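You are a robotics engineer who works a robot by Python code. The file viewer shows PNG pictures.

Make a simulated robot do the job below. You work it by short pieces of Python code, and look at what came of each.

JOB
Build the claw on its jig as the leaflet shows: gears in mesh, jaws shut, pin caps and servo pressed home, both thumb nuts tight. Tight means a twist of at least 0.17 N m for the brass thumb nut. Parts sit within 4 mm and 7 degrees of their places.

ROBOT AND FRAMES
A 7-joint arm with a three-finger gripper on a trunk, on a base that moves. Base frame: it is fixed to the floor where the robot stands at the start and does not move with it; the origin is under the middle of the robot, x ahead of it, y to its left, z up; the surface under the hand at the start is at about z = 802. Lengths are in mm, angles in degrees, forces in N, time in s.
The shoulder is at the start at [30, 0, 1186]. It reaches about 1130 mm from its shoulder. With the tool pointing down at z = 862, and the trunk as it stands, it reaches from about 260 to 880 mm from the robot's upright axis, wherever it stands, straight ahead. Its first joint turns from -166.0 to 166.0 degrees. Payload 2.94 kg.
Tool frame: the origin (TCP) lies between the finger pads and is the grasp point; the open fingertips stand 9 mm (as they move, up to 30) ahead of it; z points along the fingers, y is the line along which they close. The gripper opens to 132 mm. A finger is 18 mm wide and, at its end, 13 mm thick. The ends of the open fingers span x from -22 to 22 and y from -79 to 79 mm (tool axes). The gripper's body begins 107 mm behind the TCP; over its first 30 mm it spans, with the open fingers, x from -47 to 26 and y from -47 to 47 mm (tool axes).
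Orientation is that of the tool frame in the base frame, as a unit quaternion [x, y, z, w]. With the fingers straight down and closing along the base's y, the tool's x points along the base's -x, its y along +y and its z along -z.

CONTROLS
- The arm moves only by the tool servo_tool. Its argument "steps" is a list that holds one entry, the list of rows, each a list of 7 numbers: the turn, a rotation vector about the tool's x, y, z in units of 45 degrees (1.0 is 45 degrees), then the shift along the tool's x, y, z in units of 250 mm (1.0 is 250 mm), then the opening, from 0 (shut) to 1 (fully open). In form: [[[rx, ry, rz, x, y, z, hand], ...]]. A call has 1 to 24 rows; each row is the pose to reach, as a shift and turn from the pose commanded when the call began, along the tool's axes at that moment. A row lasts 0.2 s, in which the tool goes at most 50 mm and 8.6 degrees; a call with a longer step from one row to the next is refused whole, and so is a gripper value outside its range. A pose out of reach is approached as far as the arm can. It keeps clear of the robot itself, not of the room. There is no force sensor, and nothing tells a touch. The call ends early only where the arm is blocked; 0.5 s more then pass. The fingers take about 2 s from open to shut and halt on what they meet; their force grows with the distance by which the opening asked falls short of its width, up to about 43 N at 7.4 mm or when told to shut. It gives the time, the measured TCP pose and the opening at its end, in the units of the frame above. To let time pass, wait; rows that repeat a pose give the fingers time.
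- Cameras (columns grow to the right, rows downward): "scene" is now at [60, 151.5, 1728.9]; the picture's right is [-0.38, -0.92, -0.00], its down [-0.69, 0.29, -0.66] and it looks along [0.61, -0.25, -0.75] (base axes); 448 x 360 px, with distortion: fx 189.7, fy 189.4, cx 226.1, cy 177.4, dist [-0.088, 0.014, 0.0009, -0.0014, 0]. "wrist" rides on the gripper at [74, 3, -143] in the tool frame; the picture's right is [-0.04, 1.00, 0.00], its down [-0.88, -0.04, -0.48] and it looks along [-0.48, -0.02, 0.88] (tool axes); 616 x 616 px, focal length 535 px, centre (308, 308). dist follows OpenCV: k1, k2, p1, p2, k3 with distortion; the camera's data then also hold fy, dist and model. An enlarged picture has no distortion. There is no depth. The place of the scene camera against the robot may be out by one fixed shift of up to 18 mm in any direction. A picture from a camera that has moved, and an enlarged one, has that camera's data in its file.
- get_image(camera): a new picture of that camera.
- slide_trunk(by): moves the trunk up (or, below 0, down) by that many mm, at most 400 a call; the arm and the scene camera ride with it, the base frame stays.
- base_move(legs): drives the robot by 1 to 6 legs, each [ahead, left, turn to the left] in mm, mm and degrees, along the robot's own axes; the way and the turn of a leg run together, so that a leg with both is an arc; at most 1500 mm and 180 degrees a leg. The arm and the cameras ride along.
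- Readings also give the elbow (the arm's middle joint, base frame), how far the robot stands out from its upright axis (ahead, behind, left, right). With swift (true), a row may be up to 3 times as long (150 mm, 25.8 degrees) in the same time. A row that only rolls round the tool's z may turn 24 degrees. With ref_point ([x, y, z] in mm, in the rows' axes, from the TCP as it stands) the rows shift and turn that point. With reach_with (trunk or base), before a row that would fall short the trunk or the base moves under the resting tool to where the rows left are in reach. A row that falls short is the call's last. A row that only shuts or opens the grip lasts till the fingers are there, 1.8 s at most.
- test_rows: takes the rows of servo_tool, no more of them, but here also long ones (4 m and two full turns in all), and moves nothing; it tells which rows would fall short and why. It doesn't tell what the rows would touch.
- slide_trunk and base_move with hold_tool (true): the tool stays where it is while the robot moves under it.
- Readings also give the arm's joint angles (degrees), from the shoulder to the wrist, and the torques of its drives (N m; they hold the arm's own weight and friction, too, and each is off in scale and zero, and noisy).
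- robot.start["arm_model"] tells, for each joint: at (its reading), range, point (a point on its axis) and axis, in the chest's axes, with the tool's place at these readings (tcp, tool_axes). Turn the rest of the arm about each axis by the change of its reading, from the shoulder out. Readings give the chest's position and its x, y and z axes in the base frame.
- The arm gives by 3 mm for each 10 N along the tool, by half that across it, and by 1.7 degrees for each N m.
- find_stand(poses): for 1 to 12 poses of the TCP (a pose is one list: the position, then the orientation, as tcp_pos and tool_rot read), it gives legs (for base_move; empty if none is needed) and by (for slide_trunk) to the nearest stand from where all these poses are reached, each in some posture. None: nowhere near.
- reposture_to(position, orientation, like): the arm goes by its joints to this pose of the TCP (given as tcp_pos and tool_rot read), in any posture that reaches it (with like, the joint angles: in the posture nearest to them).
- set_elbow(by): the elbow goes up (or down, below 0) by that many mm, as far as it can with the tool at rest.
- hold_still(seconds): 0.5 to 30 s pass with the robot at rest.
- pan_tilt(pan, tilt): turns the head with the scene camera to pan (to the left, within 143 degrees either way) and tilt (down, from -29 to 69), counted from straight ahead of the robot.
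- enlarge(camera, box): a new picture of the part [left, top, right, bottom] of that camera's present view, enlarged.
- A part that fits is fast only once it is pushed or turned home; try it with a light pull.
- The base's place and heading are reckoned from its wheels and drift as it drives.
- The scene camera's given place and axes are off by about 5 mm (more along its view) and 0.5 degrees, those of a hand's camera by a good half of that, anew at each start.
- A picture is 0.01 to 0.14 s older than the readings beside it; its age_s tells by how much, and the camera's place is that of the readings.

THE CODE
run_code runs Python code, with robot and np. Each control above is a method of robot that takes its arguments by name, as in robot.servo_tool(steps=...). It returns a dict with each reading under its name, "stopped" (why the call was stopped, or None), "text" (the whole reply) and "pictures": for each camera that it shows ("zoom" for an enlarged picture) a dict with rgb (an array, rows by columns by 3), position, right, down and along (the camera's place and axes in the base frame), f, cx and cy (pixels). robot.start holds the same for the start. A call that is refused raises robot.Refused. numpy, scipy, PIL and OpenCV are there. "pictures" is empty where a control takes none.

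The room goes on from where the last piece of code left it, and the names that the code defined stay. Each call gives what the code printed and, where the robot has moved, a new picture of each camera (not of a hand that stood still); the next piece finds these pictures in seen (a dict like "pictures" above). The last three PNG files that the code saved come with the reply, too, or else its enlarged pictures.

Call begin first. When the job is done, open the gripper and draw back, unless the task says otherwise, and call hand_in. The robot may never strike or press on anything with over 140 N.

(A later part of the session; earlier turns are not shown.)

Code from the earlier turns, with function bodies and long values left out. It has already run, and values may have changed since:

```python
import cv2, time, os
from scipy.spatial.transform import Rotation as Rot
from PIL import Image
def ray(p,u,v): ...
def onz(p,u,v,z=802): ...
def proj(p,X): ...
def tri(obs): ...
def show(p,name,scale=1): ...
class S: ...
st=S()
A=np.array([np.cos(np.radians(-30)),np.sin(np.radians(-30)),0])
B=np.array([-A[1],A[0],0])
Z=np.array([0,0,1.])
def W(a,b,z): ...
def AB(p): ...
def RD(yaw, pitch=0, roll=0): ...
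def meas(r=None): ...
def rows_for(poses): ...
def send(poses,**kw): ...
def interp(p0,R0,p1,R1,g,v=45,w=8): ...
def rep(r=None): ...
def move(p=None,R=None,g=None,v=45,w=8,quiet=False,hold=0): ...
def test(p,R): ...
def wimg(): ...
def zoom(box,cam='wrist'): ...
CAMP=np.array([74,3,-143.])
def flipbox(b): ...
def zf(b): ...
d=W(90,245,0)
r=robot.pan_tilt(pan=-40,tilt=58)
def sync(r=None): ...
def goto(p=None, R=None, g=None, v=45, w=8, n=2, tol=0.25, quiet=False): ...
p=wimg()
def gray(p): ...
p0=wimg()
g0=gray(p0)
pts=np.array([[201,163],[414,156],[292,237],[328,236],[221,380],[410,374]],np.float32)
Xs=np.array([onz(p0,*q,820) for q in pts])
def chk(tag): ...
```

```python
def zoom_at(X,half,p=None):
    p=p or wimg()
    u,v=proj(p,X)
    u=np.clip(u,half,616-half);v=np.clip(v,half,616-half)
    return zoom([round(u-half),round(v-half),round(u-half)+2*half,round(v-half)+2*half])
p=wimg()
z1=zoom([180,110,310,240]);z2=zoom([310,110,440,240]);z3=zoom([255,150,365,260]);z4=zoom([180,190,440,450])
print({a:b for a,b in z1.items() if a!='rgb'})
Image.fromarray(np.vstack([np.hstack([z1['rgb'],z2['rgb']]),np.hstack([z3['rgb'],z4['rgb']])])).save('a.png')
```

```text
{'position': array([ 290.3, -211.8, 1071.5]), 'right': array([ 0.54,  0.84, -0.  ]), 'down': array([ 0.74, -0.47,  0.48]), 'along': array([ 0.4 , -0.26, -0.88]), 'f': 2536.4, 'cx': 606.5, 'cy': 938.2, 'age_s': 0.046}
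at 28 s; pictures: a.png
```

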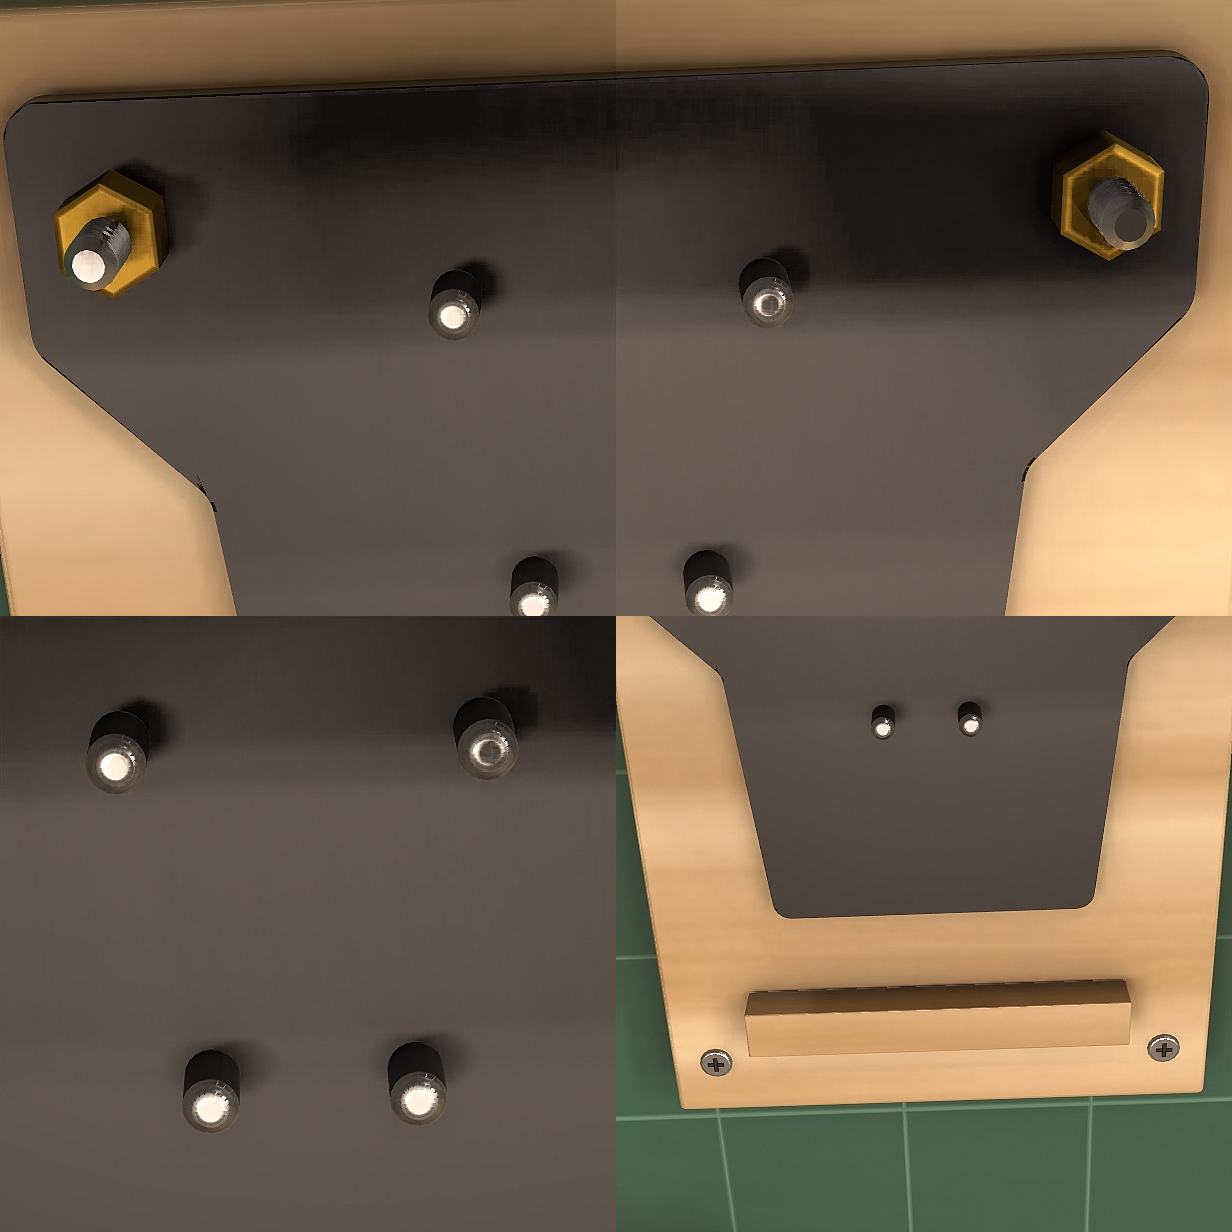

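```python
for uv in [(174,62),(282,57),(391,52),(500,46),(66,67),(80,170),(488,151),(93,257),(104,336),(470,323),(391,470)]:
    print(uv,AB(onz(p0,*uv)))
cal=[]
JC=W(475,-43,815)
def view_pose(target,yaw,pitch,roll,dist):
    R=RD(yaw,pitch,roll)
    al=R.apply([-0.48,-0.02,0.88]);al/=np.linalg.norm(al)
    cam=target-al*dist
    return cam-R.apply(CAMP),R
specs=[(-30,0,0,270),(-30,-15,0,280),(-30,15,0,290),(-30,0,15,280),(-30,0,-15,280),(-60,0,0,270),(-90,0,0,270),(-120,0,0,270),(-150,0,0,270),(-90,-20,0,300),(-30,-25,0,320),(0,0,0,270),(30,0,0,270),(60,0,0,270),(30,-20,0,300),(-30,0,0,340)]
for s_ in specs:
    pp,R=view_pose(JC,*s_); print(s_,AB(pp))
```

```text
(174, 62) [ 370.34 -101.    802.  ]
(282, 57) [370.45 -51.21 802.  ]
(391, 52) [370.59  -1.41 802.  ]
(500, 46) [370.31  47.88 802.  ]
(66, 67) [ 370.22 -151.26  802.  ]
(80, 170) [ 417.56 -156.56  802.  ]
(488, 151) [417.09  47.85 802.  ]
(93, 257) [ 464.89 -161.2   802.  ]
(104, 336) [ 515.3  -166.63  802.  ]
(470, 323) [515.59  48.76 802.  ]
(391, 470) [630.52   6.22 802.  ]
(-30, 0, 0, 270) [419.74 -40.61 908.98]
(-30, -15, 0, 280) [443.59 -40.41 929.8 ]
(-30, 15, 0, 290) [383.5  -40.22 905.96]
(-30, 0, 15, 280) [414.95 -13.91 913.59]
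(-30, 0, -15, 280) [414.95 -67.1  914.93]
(-60, 0, 0, 270) [428.33 -13.3  908.98]
(-90, 0, 0, 270) [449.43   6.05 908.98]
(-120, 0, 0, 270) [477.39  12.26 908.98]
(-150, 0, 0, 270) [504.7    3.67 908.98]
(-90, -20, 0, 300) [465.45 -20.48 951.87]
(-30, -25, 0, 320) [461.49 -39.62 973.43]
(0, 0, 0, 270) [425.95 -68.57 908.98]
(30, 0, 0, 270) [445.3  -89.67 908.98]
(60, 0, 0, 270) [472.61 -98.26 908.98]
(30, -20, 0, 300) [460.28 -62.53 951.87]
(-30, 0, 0, 340) [386.22 -39.22 970.43]
at 28 s; pictures: none, as the robot has not moved
```

```python
def rectify(p,c,z,size,res,ea=A,eb=B):
    # top view; up = +ea, left = +eb; c=(a,b) centre; size=(ha,hb) in mm
    na,nb=int(size[0]/res),int(size[1]/res)
    aa=c[0]+(na/2-np.arange(na)-0.5)*res; bb=c[1]+(nb/2-np.arange(nb)-0.5)*res
    X=aa[:,None,None]*ea+bb[None,:,None]*eb+z*Z
    uv=proj(p,X.reshape(-1,3)).reshape(na,nb,2).astype(np.float32)-0.5
    return cv2.remap(p['rgb'].astype(np.uint8),uv[...,0],uv[...,1],cv2.INTER_CUBIC)
Image.fromarray(rectify(p0,(500,-50),802,(400,400),0.4)).save('a.png')
for s_ in specs:
    pp,R=view_pose(JC,*s_)
    r=move(pp,R,quiet=True)
    if r['stopped']: break
    robot.hold_still(seconds=0.5)
    ri=robot.get_image(camera='wrist')
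    cal.append((s_,ri['pictures']['wrist'],st.last,st.p.copy(),st.R))
    rep()
print(ri.keys())
Image.fromarray(np.vstack([np.hstack([cv2.resize(c[1]['rgb'],(308,308),interpolation=cv2.INTER_AREA) for c in cal[i*4:i*4+4]]) for i in range(4)])).save('b.png')
```

```text
t 28.9 p [ 345.  -244.8  908.8] err [ 1.81  0.24 -0.18] rerr [-0.03 -0.11 -0.02] w 132.1 q [74.9, 11.4, 31.3, 114.2, 0.0, 22.8, -44.9]
t 31.1 p [ 365.9 -258.4  928.3] err [ 1.95 -1.6  -1.5 ] rerr [-0.45 -0.01  0.02] w 132.1 q [67.2, 18.0, 27.0, 105.4, -13.9, 42.1, -25.8]
t 33.0 p [ 313.6 -225.7  905. ] err [ 1.59  0.88 -0.96] rerr [-0.47  0.01 -0.23] w 132.1 q [86.8, -3.7, 47.0, 115.2, 45.1, 17.7, -99.3]
t 36.3 p [ 352.7 -218.3  913.6] err [0.3  1.22 0.01] rerr [-0.19  0.17 -0.18] w 132.1 q [64.8, -0.8, 38.7, 119.9, -43.6, 18.3, 6.6]
t 39.0 p [ 327.5 -265.6  913.7] err [ 1.69 -0.02 -1.23] rerr [-0.25 -0.05 -0.2 ] w 132.1 q [83.2, 23.4, 15.4, 112.6, 13.6, 41.0, -64.3]
t 41.7 p [ 364.6 -224.9  907.4] err [ 0.3   0.79 -1.58] rerr [-0.51  0.03 -0.16] w 132.1 q [71.5, 15.4, 18.3, 124.1, -0.4, 21.7, -10.9]
t 43.5 p [ 393.  -219.7  907.3] err [ 0.75 -0.23 -1.68] rerr [-0.24  0.41 -0.32] w 132.1 q [67.5, 15.7, 18.6, 123.0, -0.9, 22.6, 23.5]
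t 45.3 p [ 420.4 -227.3  907.3] err [ 0.84  0.77 -1.68] rerr [-0.37  0.18 -0.51] w 132.1 q [64.7, 16.9, 18.6, 120.2, -0.8, 23.9, 56.5]
t 47.0 p [ 439.5 -248.1  907.6] err [ 0.58  1.07 -1.38] rerr [-0.09  0.33 -0.2 ] w 132.1 q [63.6, 19.3, 18.1, 116.0, -0.8, 26.4, 87.4]
t 49.5 p [ 392.  -252.6  950.7] err [-0.85 -2.14 -1.17] rerr [-0.29 -0.17  0.05] w 132.1 q [72.9, 23.7, 14.7, 106.6, 7.3, 53.9, 11.7]
t 52.1 p [ 379.  -265.4  973.5] err [-0.85 -0.35  0.07] rerr [-0.26 -0.05  0.01] w 132.1 q [63.5, 23.8, 14.1, 104.6, -15.7, 59.4, -22.7]
t 54.1 p [ 334.2 -272.4  906.5] err [-0.4  -0.05 -2.48] rerr [-0.23  0.11  0.  ] w 132.1 q [76.9, 17.1, 20.2, 117.0, -0.4, 25.3, -76.6]
t 55.9 p [ 341.7 -300.   907.4] err [ 0.89  0.3  -1.58] rerr [ 0.22  0.06 -0.09] w 132.1 q [77.1, 19.7, 19.5, 112.7, -0.2, 28.1, -106.7]
t 57.7 p [ 360.2 -319.8  908.5] err [ 0.04  1.61 -0.48] rerr [-0.21  0.14 -0.25] w 132.1 q [75.4, 22.4, 19.0, 109.1, -0.3, 29.3, -134.9]
t 59.6 p [ 367.6 -284.8  951.2] err [ 0.26 -0.51 -0.67] rerr [-0.53  0.36 -0.38] w 132.1 q [62.3, 11.8, 25.7, 112.4, -37.7, 34.8, -59.8]
t 62.3 p [ 316.  -225.4  969.4] err [ 1.13  1.67 -1.03] rerr [-0.22  0.06 -0.38] w 132.1 q [78.2, 3.1, 25.1, 120.8, 0.0, 30.8, -47.8]
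dict_keys(['stopped', 'text', 'taken', 'pictures'])
at 63 s; pictures: scene, wrist, a.png, b.png
```

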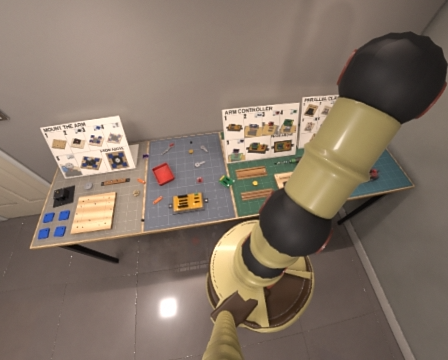

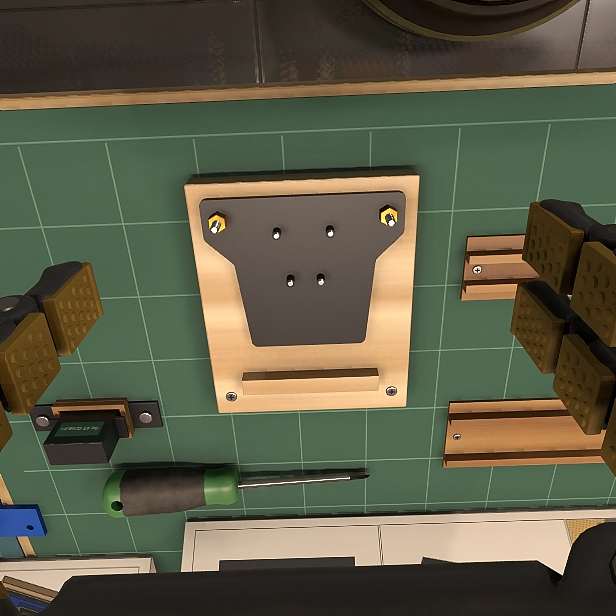

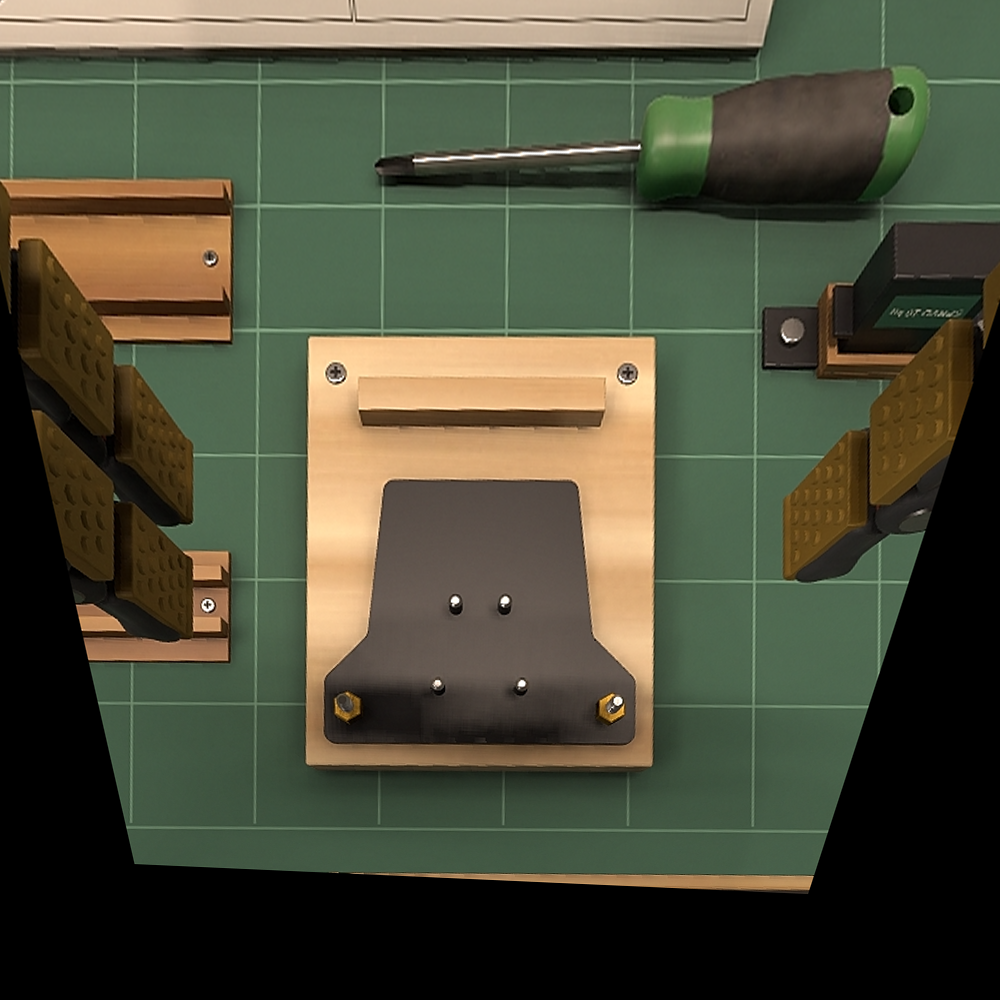

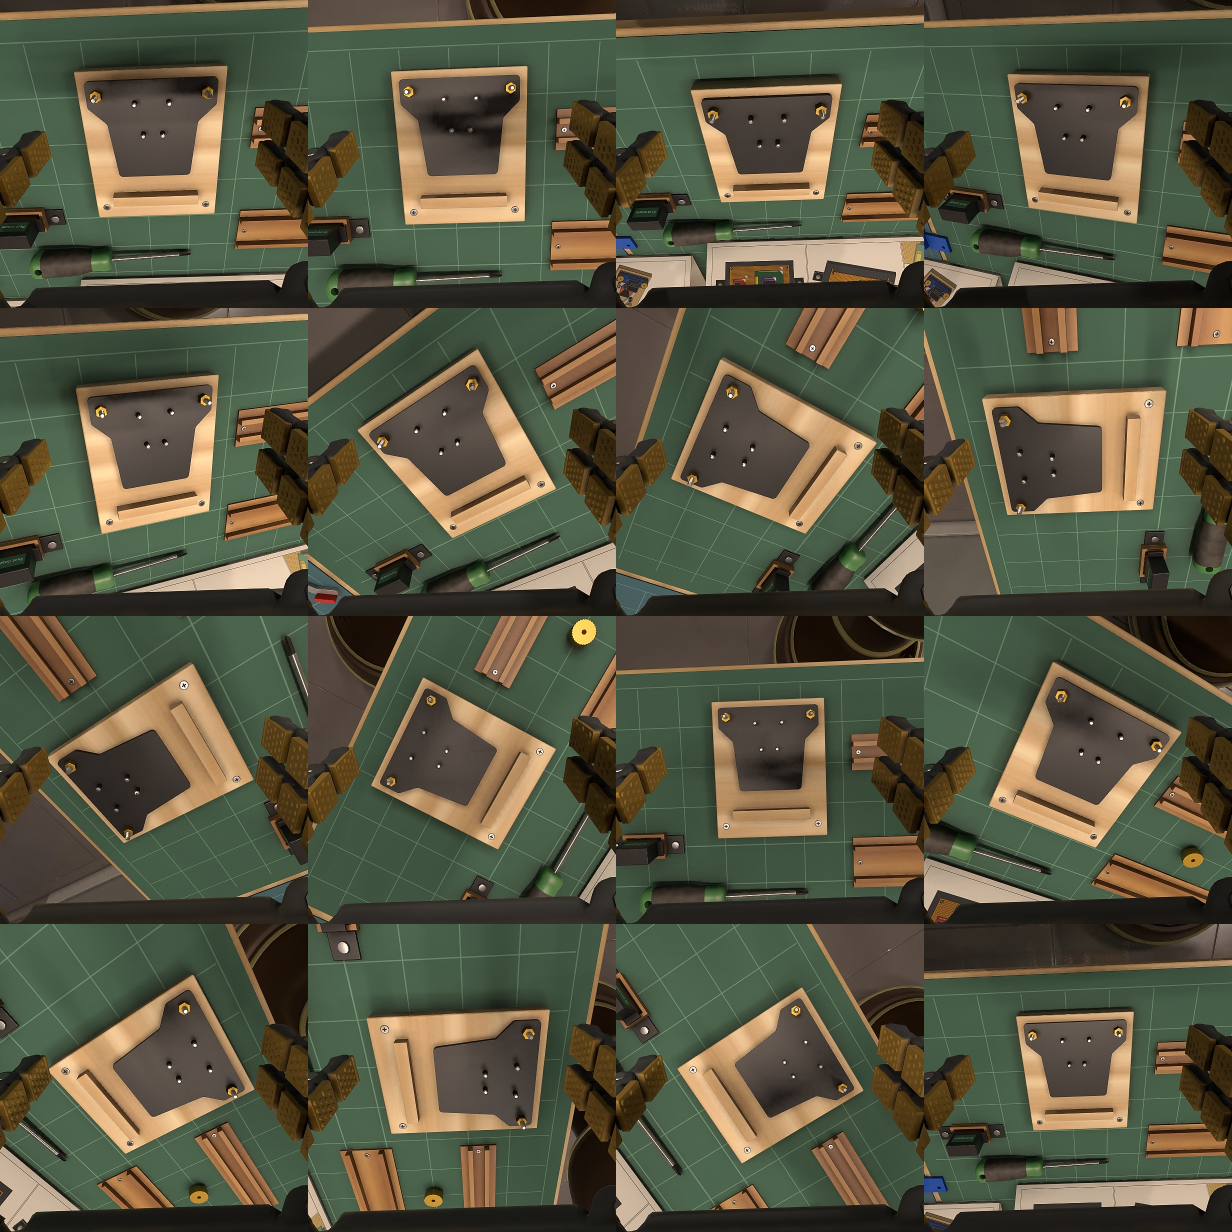

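```python
from scipy.optimize import least_squares
from scipy.ndimage import map_coordinates, gaussian_filter, gaussian_filter1d
def T(R,p):
    M=np.eye(4);M[:3,:3]=R.as_matrix() if isinstance(R,Rot) else R;M[:3,3]=p;return M
def Tv(x): return T(Rot.from_rotvec(x[:3]),x[3:6])
def vT(M): return np.r_[Rot.from_matrix(M[:3,:3]).as_rotvec(),M[:3,3]]
inv=np.linalg.inv
def camT(p):
    M=np.c_[p['right'],p['down'],p['along']]
    return T(Rot.from_matrix(M),p['position'])
def withT(p,M):
    q=dict(p);q['position']=M[:3,3].copy();q['right']=M[:3,0].copy();q['down']=M[:3,1].copy();q['along']=M[:3,2].copy();return q
class C: pass
C.GB=inv(T(Rot.from_euler('z',-30.3,degrees=True),[0,0,0]))  # base -> G
C.GB[:3,3]=np.array([470,-52,802])-C.GB[:3,:3]@W(468.5,-52,802)
C.dX=np.eye(4)   # true camera = given camera * dX
def toG(p): return withT(p,C.GB@camT(p)@C.dX)
GA0,GB0=370.,-52.
def grid_pts(arange=(370,670),brange=(-302,248),step=3.):
    P=[];D=[]
    for a in np.arange(arange[0],arange[1]+1,50):
        for b in np.arange(brange[0],brange[1],step):
            if abs((b-GB0+25)%50-25)>4: P.append([a,b,802]);D.append([0,1,0])
    for b in np.arange(brange[0],brange[1]+1,50):
        for a in np.arange(arange[0]+3,arange[1],step):
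            if abs((a-GA0+25)%50-25)>4: P.append([a,b,802]);D.append([1,0,0])
    return np.array(P,float),np.array(D,float)
GP,GD=grid_pts()
def samp(img,uv): 
    uv=(uv-0.5).astype(np.float32); return cv2.remap(img,uv[...,0],uv[...,1],cv2.INTER_LINEAR,borderMode=cv2.BORDER_REPLICATE)
def ridge_meas(q,rng,P=None,D=None):
    P=GP if P is None else P; D=GD if D is None else D
    img=q['rgb'].astype(np.float32); sc=q['f']/535.3
    dep=(P-q['position'])@q['along']
    uv=proj(q,P);t=proj(q,P+D)-uv;t/=np.linalg.norm(t,axis=1)[:,None];n=np.c_[-t[:,1],t[:,0]]
    m=(dep>50)&(uv>6).all(1)&(uv<610).all(1)
    P,uv,t,n=P[m],uv[m],t[m],n[m]
    if len(P)==0: return P,uv,n
    ds=0.25*sc; k=int((rng+5*sc)/ds); s=np.arange(-k,k+1)*ds
    prof=np.mean([samp(img,uv[:,None,:]+s[None,:,None]*n[:,None,:]+o*sc*t[:,None,:]) for o in (-2,-1,0,1,2)],0)
    L=np.log(prof.sum(2)+10)
    resp=-gaussian_filter1d(L,5,axis=1,order=2)
    resp[:,np.abs(s)>rng]=-1
    i=resp.argmax(1);ii=np.arange(len(P))
    a,b,c=resp[ii,i-1],resp[ii,i],resp[ii,i+1]
    ok=(a>-1)&(c>-1)
    off=s[i]+ds*np.clip(0.5*(a-c)/(a-2*b+c-1e-12),-1,1)
    l=prof[ii,i-14];r_=prof[ii,i+14];cc=prof[ii,i]
    green=lambda x:(x[:,1]>1.17*x[:,0])&(x[:,1]>1.1*x[:,2])
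    Ll,Lr,Lc=L[ii,i-14],L[ii,i+14],L[ii,i]
    ok&=green(l)&green(r_)&(Lc-np.maximum(Ll,Lr)>0.05)&(np.abs(Ll-Lr)<0.12)
    return P[ok],(uv+off[:,None]*n)[ok],n[ok]
def locate(q,rngs=(14,4,2),verbose=False,extra=None):
    M0=camT(q);M=M0.copy();sc=q['f']/535.3
    for rng in rngs:
        P,uv,n=ridge_meas(withT(q,M),rng*sc)
        def res(x):
            qq=withT(q,M0@Tv(x))
            return np.r_[((proj(qq,P)-uv)*n).sum(1)/sc,x[:3]/0.02*0.2,x[3:]/5*0.2]
        x=vT(inv(M0)@M)
        for fs in ([3,1,0.4] if rng>6 else [0.3]):
            o=least_squares(res,x,loss='cauchy',f_scale=fs,x_scale=[1e-3]*3+[.3]*3);x=o.x
        M=M0@Tv(x)
    e=res(x)[:-6]
    out=withT(q,M);out['n']=len(P);out['rms']=float(np.sqrt(np.mean(np.minimum(e**2,1))));out['dx']=np.r_[np.degrees(x[:3]),x[3:]]
    if verbose: print('loc n',len(P),'rms %.2f'%out['rms'],'d',out['dx'])
    out['pts']=uv
    return out
calq=[locate(toG(c[1]),verbose=True) for c in cal]
```

```text
loc n 485 rms 0.79 d [-0.  0. -0.  0.  0.  0.]
loc n 401 rms 0.83 d [ 0.  0.  0.  0. -0. -0.]
loc n 170 rms 0.74 d [ 0.  0.  0.  0. -0.  0.]
loc n 232 rms 0.90 d [-0.  0.  0.  0.  0.  0.]
loc n 377 rms 0.73 d [ 0.  0.  0.  0. -0. -0.]
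loc n 235 rms 0.86 d [-0.  0. -0.  0.  0.  0.]
loc n 487 rms 0.83 d [-0. -0.  0. -0.  0. -0.]
loc n 120 rms 0.94 d [ 0. -0.  0. -0. -0.  0.]
loc n 1 rms 1.00 d [-0. -0. -0.  0. -0.  0.]
loc n 349 rms 0.84 d [ 0. -0.  0. -0. -0. -0.]
loc n 232 rms 0.91 d [ 0.  0. -0.  0. -0.  0.]
loc n 181 rms 0.78 d [ 0.  0. -0.  0. -0.  0.]
loc n 129 rms 0.93 d [ 0.  0. -0.  0. -0.  0.]
numpy/_core/fromnumeric.py:3860: RuntimeWarning: Mean of empty slice.
  return _methods._mean(a, axis=axis, dtype=dtype,
numpy/_core/_methods.py:144: RuntimeWarning: invalid value encountered in scalar divide
  ret = ret.dtype.type(ret / rcount)
loc n 0 rms nan d [-0.  0. -0.  0.  0. -0.]
loc n 4 rms 0.86 d [-0. -0. -0. -0.  0. -0.]
loc n 284 rms 0.78 d [ 0.  0.  0.  0. -0.  0.]
at 63 s; pictures: none, as the robot has not moved
```

```python
def gn(res,x,scales,eps,nprior=0,it=3):
    x=np.array(x,float)
    for fs in scales:
        for _ in range(it):
            e=res(x);J=np.array([(res(x+eps[i]*np.eye(len(x))[i])-e)/eps[i] for i in range(len(x))]).T
            w=1/(1+(e/fs)**2)
            if nprior: w[-nprior:]=1
            x=x-np.linalg.solve((J.T*w)@J+1e-12*np.eye(len(x)),(J.T*w)@e)
    return x
EPS6=[1e-5]*3+[1e-3]*3
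def locate(q,rngs=(14,4,2),verbose=False):
    M0=camT(q);M=M0.copy();sc=q['f']/535.3
    for rng in rngs:
        P,uv,n=ridge_meas(withT(q,M),rng*sc)
        def res(x):
            qq=withT(q,M0@Tv(x))
            return np.r_[((proj(qq,P)-uv)*n).sum(1)/sc,x[:3]/0.02*0.2,x[3:]/5*0.2]
        x=gn(res,vT(inv(M0)@M),[6,2,0.6] if rng>6 else [0.3],EPS6,6)
        M=M0@Tv(x)
    e=res(x)[:-6]
    out=withT(q,M);out['n']=len(P);out['rms']=float(np.sqrt(np.mean(np.minimum(e**2,1)))) if len(P) else 9;out['dx']=np.r_[np.degrees(x[:3]),x[3:]]
    if verbose: print('loc n',len(P),'rms %.2f'%out['rms'],'d',out['dx'])
    out['pts']=uv
    return out
calq=[locate(toG(c[1]),rngs=(20,8,4,2),verbose=True) for c in cal]
```

```text
loc n 560 rms 0.10 d [ 0.09  0.36  0.15 -1.21  0.76 -0.61]
loc n 546 rms 0.16 d [ 0.13  0.29  0.1  -0.2   0.47 -1.8 ]
loc n 549 rms 0.09 d [ 0.06  0.34  0.16 -0.38 -0.52 -1.57]
loc n 598 rms 0.09 d [ 0.03  0.27  0.   -0.18  1.67 -2.01]
loc n 592 rms 0.09 d [ 0.12  0.31  0.13 -0.91  0.23 -1.97]
loc n 555 rms 0.07 d [-0.02  0.21  0.08 -2.38  1.34 -0.43]
loc n 617 rms 0.10 d [-0.04  0.26  0.15 -1.99  0.41 -1.26]
loc n 625 rms 0.13 d [-0.03  0.2   0.11 -2.22  1.42 -0.31]
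loc n 569 rms 0.16 d [-0.07  0.37  0.12 -1.91  3.59 -0.03]
loc n 638 rms 0.13 d [ 0.07  0.28  0.13 -2.86  1.81 -0.26]
loc n 599 rms 0.14 d [ 0.2   0.28  0.13 -0.81 -0.44 -1.44]
loc n 530 rms 0.08 d [ 0.    0.44  0.1   0.    0.25 -1.19]
loc n 597 rms 0.11 d [-0.07  0.37  0.16  1.1   1.05 -1.89]
loc n 610 rms 0.14 d [-0.1   0.33  0.12  2.81  1.85 -0.24]
loc n 642 rms 0.13 d [0.04 0.39 0.05 1.68 0.86 0.15]
loc n 723 rms 0.08 d [ 0.03  0.39  0.12 -0.72 -0.69 -2.26]
at 63 s; pictures: none, as the robot has not moved
```

```python
GB0_=C.GB.copy()
ctr=T(np.eye(3),[475,-43,802])
def unpack(x): return ctr@Tv(x[:6])@inv(ctr)@GB0_, Tv(x[6:12])
def hres(x,sc=True):
    GBm,dX=unpack(x);out=[]
    s=1+(x[12] if len(x)>12 else 0)
    for c,q in zip(cal,calq):
        Mv=camT(q).copy();Mv[:3,3]=ctr[:3,3]+(Mv[:3,3]-ctr[:3,3])*s
        E=inv(GBm@camT(c[1])@dX)@Mv
        v=vT(E);out+= [*(np.degrees(v[:3])/0.07),*(v[3:]/0.7)]
    return np.array(out)
o=least_squares(hres,np.zeros(13)+1e-3);print(o.x[12],np.degrees(o.x[:3]),o.x[3:6],np.degrees(o.x[6:9]),o.x[9:12])
o=least_squares(hres,np.zeros(12)+1e-3);print(np.degrees(o.x[:3]),o.x[3:6],np.degrees(o.x[6:9]),o.x[9:12])
print('sd',np.sqrt(np.diag(inv(o.jac.T@o.jac)))*np.array(([57.3]*3+[1]*3)*2))
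print(o.fun.reshape(-1,6)*np.array([.07]*3+[.7]*3))
C.GB,C.dX=unpack(o.x)
# given camera in tool frame
Xs_=[inv(T(*meas(c[2])[::-1]))@camT(c[1]) for c in cal]
print(np.array([np.r_[np.degrees(vT(x)[:3]),vT(x)[3:]] for x in Xs_]))
```

```text
-0.009650514706864717 [0.01 0.08 0.04] [-2.51 -0.21 -1.01] [-0.02  0.31  0.15] [-0.23  2.4   1.5 ]
[0.01 0.08 0.03] [-2.52 -0.22 -0.8 ] [-0.02  0.31  0.15] [-0.24  2.38 -1.16]
sd [0.02 0.02 0.08 0.25 0.25 0.89 0.02 0.04 0.07 0.28 0.42 0.82]
[[ 0.03  0.04  0.04 -0.57  0.6   1.03]
 [ 0.07 -0.03 -0.02  0.4   0.34 -0.85]
 [ 0.    0.01  0.03  0.31 -0.92  0.72]
 [-0.01 -0.06 -0.1   0.32  1.58 -0.39]
 [ 0.06 -0.   -0.01 -0.1  -0.01 -0.26]
 [-0.07 -0.08 -0.02 -0.68  0.78  0.98]
 [-0.06 -0.01  0.06  0.37 -0.92 -0.35]
 [-0.02 -0.06  0.03  0.27 -0.89 -0.01]
 [-0.01  0.11  0.04  0.13  0.42 -0.31]
 [ 0.05  0.03  0.03 -0.62  0.31  0.22]
 [ 0.14 -0.04  0.02 -0.24 -0.7  -0.94]
 [-0.04  0.08 -0.03 -0.48 -0.    0.37]
 [-0.08 -0.01  0.01 -0.29  0.25 -0.72]
 [-0.08 -0.06 -0.03  0.95  0.17  0.37]
 [ 0.02  0.01 -0.07  0.28 -0.08  0.76]
 [-0.02  0.07  0.01 -0.04 -0.93 -0.63]]
[[ -21.69  -23.06   90.36   73.9     3.53 -143.34]
 [ -21.76  -22.8    90.46   72.44    4.19 -142.48]
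 [ -21.79  -22.74   90.47   72.64    2.58 -143.96]
 [ -21.94  -22.72   90.47   74.18    2.29 -141.41]
 [ -21.77  -22.86   90.42   73.06    3.34 -143.23]
 [ -21.84  -22.79   90.52   73.87    3.9  -143.88]
 [ -21.9   -22.61   90.13   72.71    1.67 -143.33]
 [ -22.03  -22.81   90.21   72.09    2.83 -143.72]
 [ -22.02  -22.81   90.26   74.19    3.21 -142.64]
 [ -21.75  -22.99   90.61   75.02    4.6  -142.11]
 [ -21.84  -22.8    90.42   70.86    4.47 -142.43]
 [ -21.8   -22.97   90.63   73.19    3.92 -143.87]
 [ -21.62  -22.85   90.72   74.1     4.04 -142.56]
 [ -21.98  -22.85   90.54   74.99    0.89 -142.27]
 [ -21.96  -22.99   90.34   74.48    2.56 -143.6 ]
 [ -21.86  -22.79   90.26   71.31    1.72 -142.78]]
at 63 s; pictures: none, as the robot has not moved
```

```python
EX=np.array([1.,0,0]);EY=np.array([0,1.,0])
def rect(q,c,z,size,res): return rectify(q,c,z,size,res,EX,EY)
# anisotropy / focal check
for q in calq[:16:3]:
    P,uv,n=ridge_meas(q,2);M0=camT(q)
    def res(x):
        qq=withT(q,M0@Tv(x[:6])); PP=P.copy();PP[:,0]=475+(P[:,0]-475)*(1+x[6])
        return ((proj(qq,PP)-uv)*n).sum(1)
    x=gn(res,np.zeros(7),[0.3],EPS6+[1e-5]);print('aniso %.4f'%x[6],np.sqrt(np.mean(np.minimum(res(x)**2,1))))
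def meanrect(qs,c,z,size,res): return np.mean([rect(q,c,z,size,res).astype(float) for q in qs],0)
def sweep(c,size,zs,qs=None):
    qs=qs or calq
    out=[]
    for z in zs:
        m=meanrect(qs,c,z,size,0.1).mean(2);gy,gx=np.gradient(gaussian_filter(m,1));out.append(((gx**2+gy**2)**2).mean())
    return zs[int(np.argmax(out))]
m=meanrect(calq,(475,-43),817,(180,150),0.15);Image.fromarray(m.astype(np.uint8)).save('a.png')
```

```text
aniso 0.0010 0.06967573820663026
aniso 0.0008 0.07223458344019969
aniso 0.0010 0.08153276863377722
aniso 0.0011 0.08348492831148821
aniso 0.0012 0.08046825914942564
aniso 0.0009 0.07159420717003369
at 63 s; pictures: a.png
```

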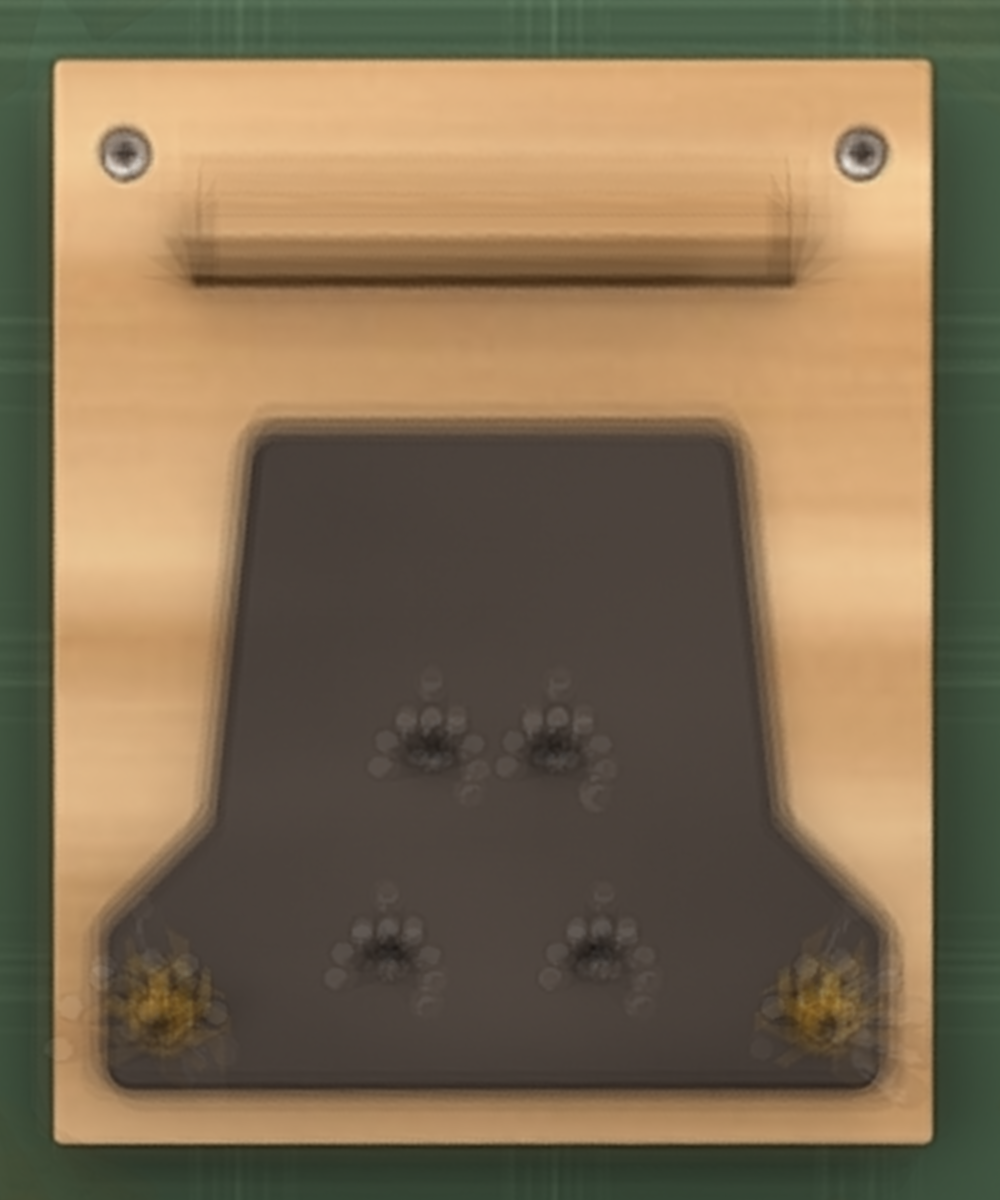

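```python
GP[:,0]=475+(GP[:,0]-475)*1.001
calq=[locate(q,rngs=(2,2)) for q in calq]
def px2ab(u,v,c=(475,-43),size=(180,150),res=0.15):
    return np.array([c[0]+size[0]/2-v*res,c[1]+size[1]/2-u*res])
feat={'gL':(387,960),'gR':(600,960),'lL':(430,755),'lR':(555,755),'sL':(165,1012),'sR':(822,1012),'screwL':(126,154),'screwR':(862,154),'platefar':(490,430),'barL':(200,240),'woodcorner':(58,62)}
tiles=[];JF={}
for k,uv in feat.items():
    c=px2ab(*uv);z=sweep(c,(12,12) if k[0] not in 'b' else (20,20),np.arange(812,850,0.25))
    JF[k]=np.r_[c,z];print(k,JF[k])
    tiles.append(meanrect(calq,c,z,(15,15),0.05).astype(np.uint8))
tiles.append(tiles[-1]*0)
Image.fromarray(np.vstack([np.hstack(tiles[i*4:i*4+4]) for i in range(3)])).save('a.png')
```

```text
gL [421.   -26.05 830.  ]
gR [421. -58. 830.]
lL [451.75 -32.5  830.  ]
lR [451.75 -51.25 830.  ]
sL [413.2    7.25 828.25]
sR [413.2 -91.3 828. ]
screwL [541.9  13.1 818.5]
screwR [541.9 -97.3 818.5]
platefar [500.5  -41.5  821.75]
barL [529.    2.  818.5]
woodcorner [555.7  23.3 817. ]
at 63 s; pictures: a.png
```

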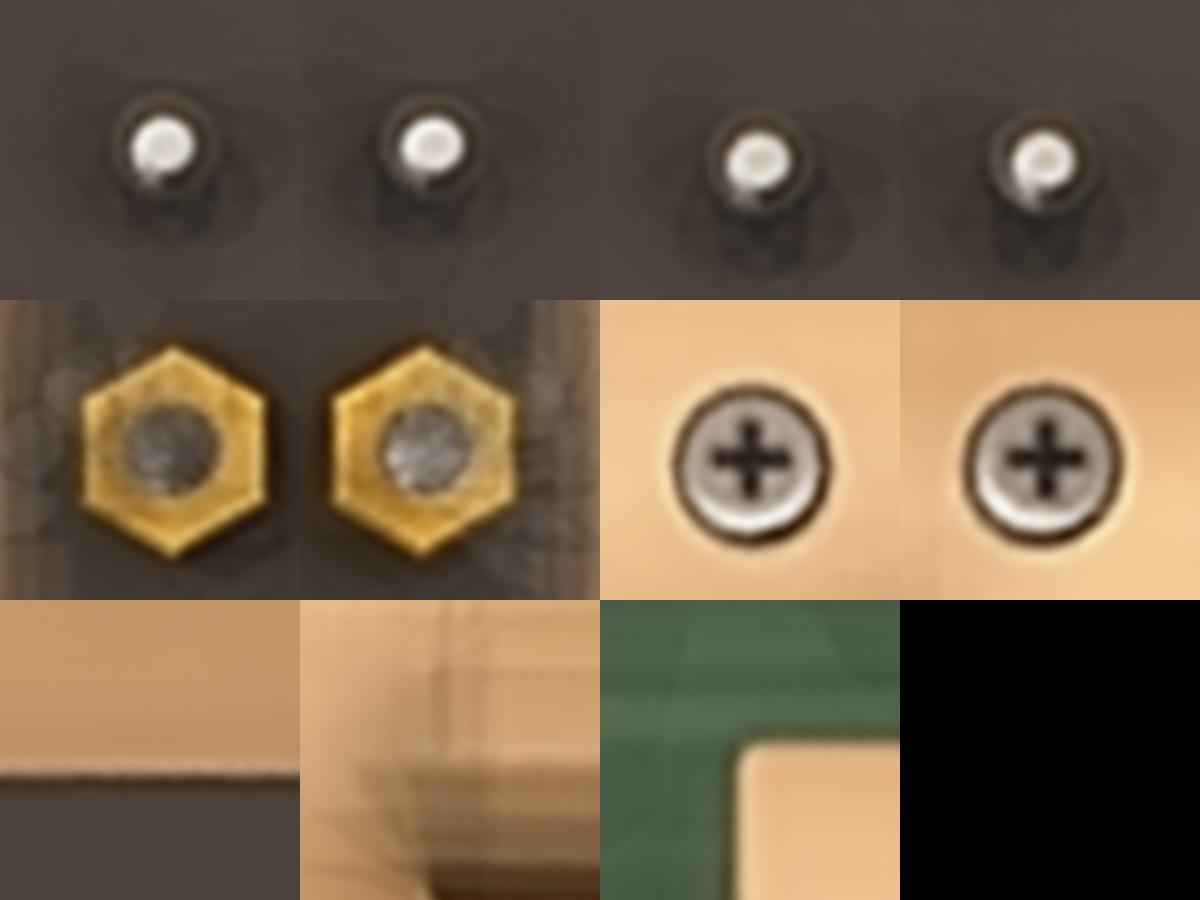

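```python
JO=np.array([421.25,-41.96])
PIN={'gL':JO+[0,15.2],'gR':JO+[0,-15.2],'lL':JO+[30,9],'lR':JO+[30,-9],'sL':JO+[-8.05,48.02],'sR':JO+[-8.05,-48.02]}
print('stud top',sweep(PIN['sL'],(6,6),np.arange(832,850,0.25)),sweep(PIN['sR'],(6,6),np.arange(832,850,0.25)))
print('bar top',sweep((528,3),(20,10),np.arange(822,835,0.25)))
def grip(wmm,wait=1):
    g=float(np.clip(wmm/132.,0,1))
    r=send([(st.p.copy(),st.R,g)]*(1+wait)); return r['gripper_width']
fing={}
for wmm in (60,40,25,12,0):
    ww=grip(wmm,2);fing[wmm]=wimg();print(wmm,ww)
ims=[fing[k]['rgb'] for k in (60,40,25,12,0)]+[zoom([220,150,400,330])['rgb']]
Image.fromarray(np.vstack([np.hstack(ims[:3]),np.hstack(ims[3:])])).save('a.png')
```

```text
stud top 838.0 838.0
bar top 828.0
60 59.9
40 40.3
25 24.8
12 12.1
0 0.2
at 70 s; pictures: scene, wrist, a.png
```

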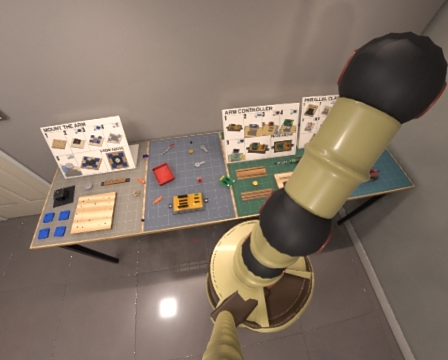

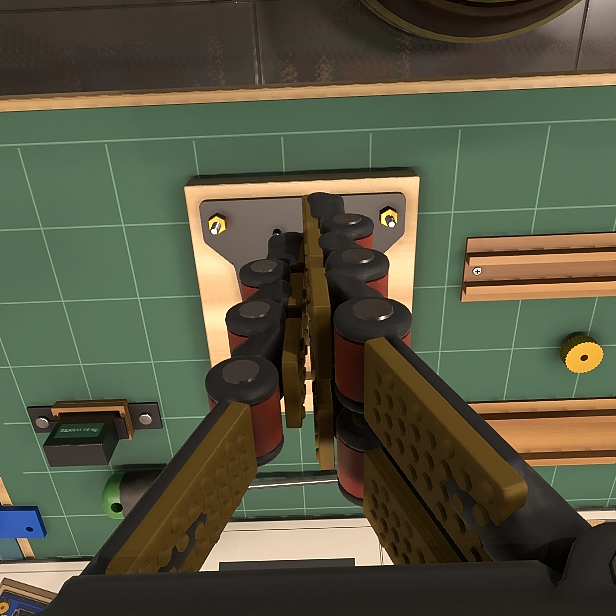

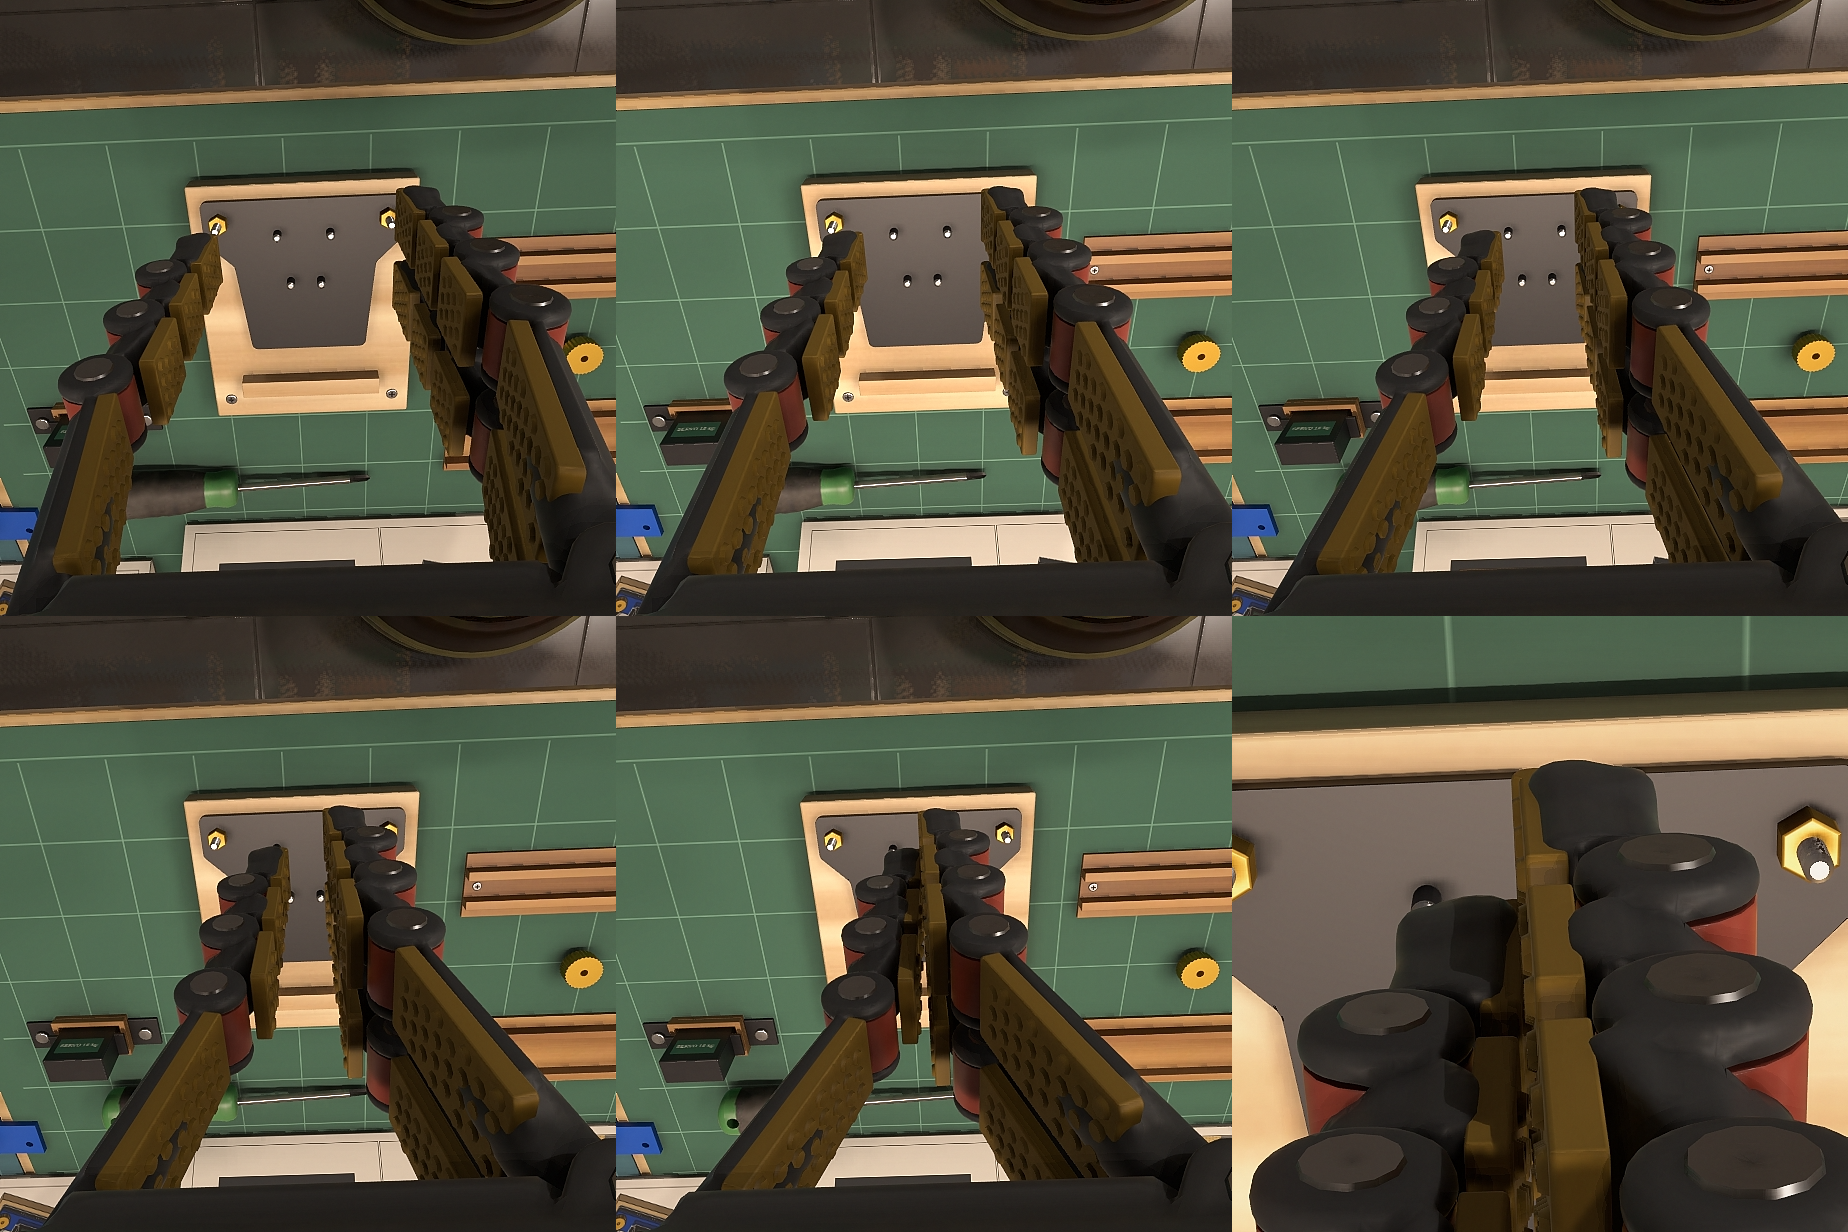

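```python
grip(25,2)
L=[]
for i in range(4):
    r=robot.hold_still(seconds=0.5); ri=robot.get_image(camera='wrist'); p=ri['pictures']['wrist']
    x=inv(T(*meas(r)[::-1]))@camT(p);L.append(np.r_[np.degrees(vT(x)[:3]),vT(x)[3:]]);print(L[-1],r['tcp_pos'],p['position'])
print(ri['text'],ri['taken'])
x=inv(T(*meas(robot.start)[::-1]))@camT(robot.start['pictures']['wrist']);print(np.degrees(vT(x)[:3]),vT(x)[3:])
z1=zoom([220,210,330,320]);z2=zoom([320,170,430,280]);z3=zoom([320,240,430,350])
Image.fromarray(np.hstack([z1['rgb'],z2['rgb'],z3['rgb']])).save('a.png')
```

```text
[ -21.83  -22.96   90.29   73.71    4.13 -142.97] [315.7, -228.0, 969.9] [ 254.6 -187.7 1113.2]
[ -21.89  -22.85   90.32   73.64    3.86 -143.02] [315.7, -228.0, 969.9] [ 254.6 -187.7 1113.2]
[ -21.89  -22.85   90.32   73.64    3.86 -143.02] [315.7, -228.0, 969.9] [ 254.6 -187.7 1113.2]
[ -21.83  -22.96   90.29   73.71    4.13 -142.97] [315.7, -228.0, 969.9] [ 254.6 -187.7 1113.2]
taken 
[-21.82 -22.86  90.39] [  73.9     3.18 -142.19]
at 73 s; pictures: scene, wrist, a.png
```

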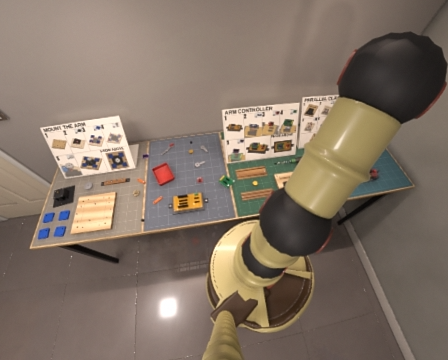

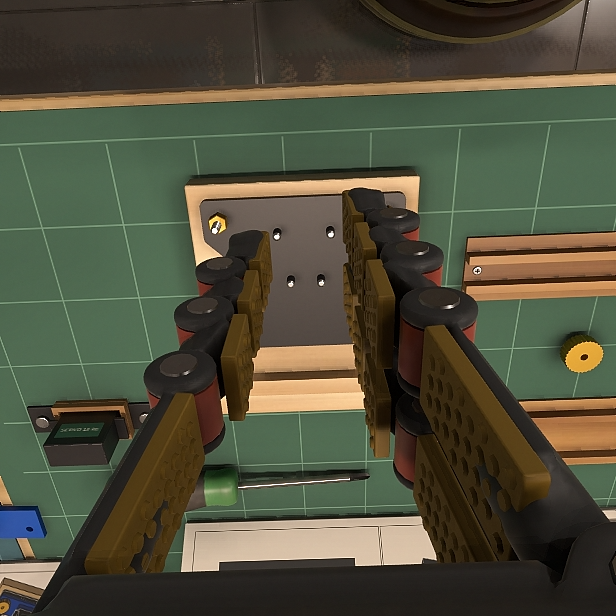

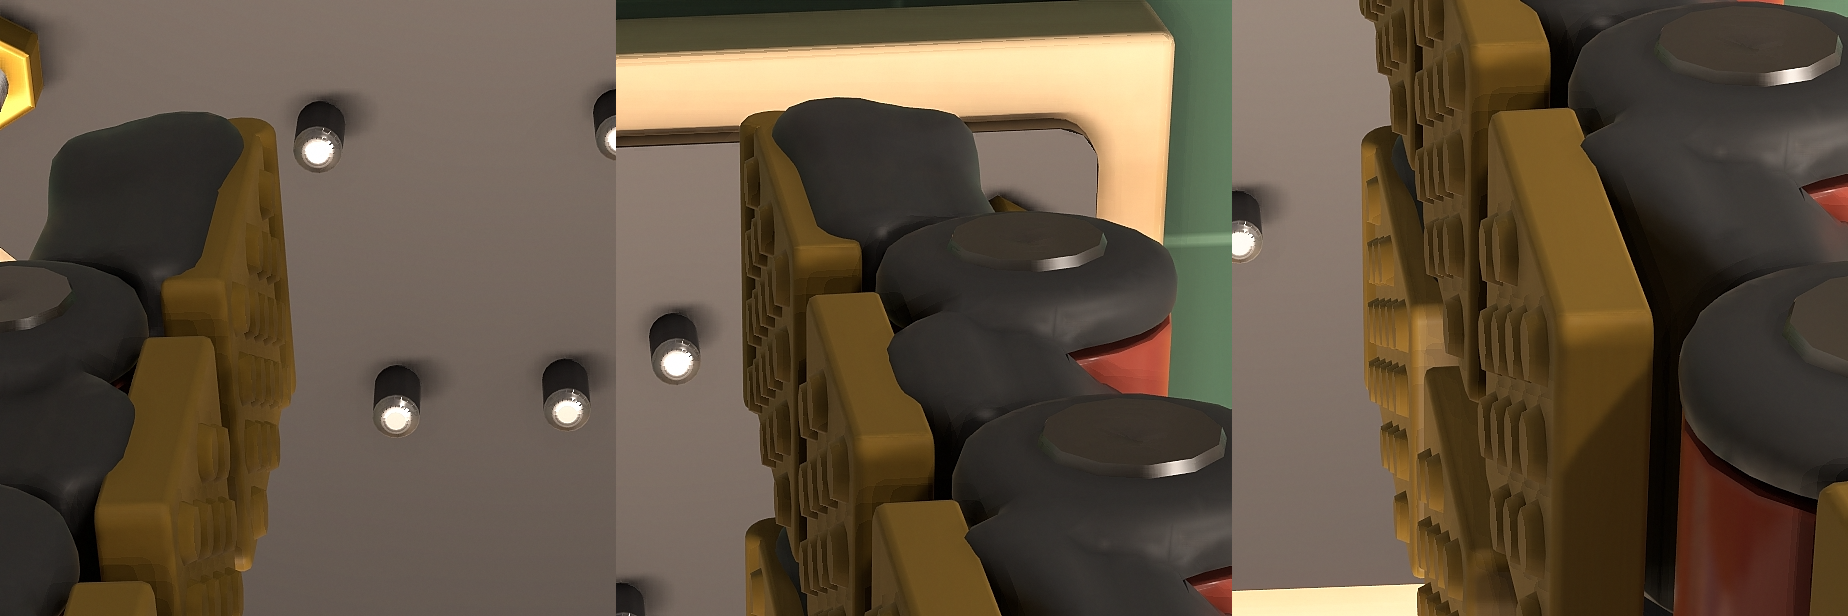

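```python
C.Xg=T(Rot.from_rotvec([-21.85,-22.85,90.42],degrees=True),[73.7,3.1,-142.9])
C.X=C.Xg@C.dX
print(np.degrees(vT(C.X)[:3]),vT(C.X)[3:])
def intool(p): return withT(p,C.X)
def onplane(p,u,v,ax,val):
    o,d=ray(p,u,v); return o+d*(val-o[ax])/d[ax]
t1,t2,t3=intool(z1),intool(z2),intool(z3)
print('thumb near tip',onplane(t1,275,119,0,9),onplane(t1,275,119,1,-12.4))
print('thumb far tip',onplane(t1,296,390,0,-9),onplane(t1,296,390,1,-12.4))
print('finger near tip',onplane(t2,741-616,113,0,22),onplane(t2,741-616,113,1,12.4))
print('finger1 far tip',onplane(t2,746-616,410,0,4),onplane(t2,746-616,410,1,12.4))
print('finger2 near tip',onplane(t3,1362-1232,130,0,-4),onplane(t3,1362-1232,130,1,12.4))
print('finger2 far tip',onplane(t3,1368-1232,385,0,-22),onplane(t3,1368-1232,385,1,12.4))
for zt in (26,28,30):
    print(zt,[onplane(t,u,v,2,zt) for t,u,v in [(t1,275,119),(t1,296,390),(t2,125,113),(t2,130,410),(t3,130,130),(t3,136,385)]])
```

```text
[-22.14 -22.61  90.48] [  72.17    2.8  -145.05]
thumb near tip [  9.   -12.25  28.22] [  8.37 -12.4   29.95]
thumb far tip [ -9.   -12.28  27.65] [ -9.64 -12.4   29.02]
finger near tip [22.   12.93 28.65] [24.63 12.4  19.54]
finger1 far tip [ 4.   12.9  26.93] [ 7.38 12.4  18.42]
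finger2 near tip [-4.   12.88 28.16] [-0.36 12.4  19.88]
finger2 far tip [-22.    13.03  27.69] [-16.21  12.4   17.07]
26 [array([  9.81, -12.06,  26.  ]), array([ -8.22, -12.14,  26.  ]), array([22.76, 12.78, 26.  ]), array([ 4.37, 12.85, 26.  ]), array([-3.05, 12.76, 26.  ]), array([-21.08,  12.93,  26.  ])]
28 [array([  9.08, -12.23,  28.  ]), array([ -9.16, -12.31,  28.  ]), array([22.19, 12.89, 28.  ]), array([ 3.58, 12.96, 28.  ]), array([-3.93, 12.87, 28.  ]), array([-22.17,  13.05,  28.  ])]
30 [array([  8.35, -12.4 ,  30.  ]), array([-10.1 , -12.49,  30.  ]), array([21.61, 13.01, 30.  ]), array([ 2.78, 13.08, 30.  ]), array([-4.81, 12.99, 30.  ]), array([-23.26,  13.17,  30.  ])]
at 73 s; pictures: none, as the robot has not moved
```

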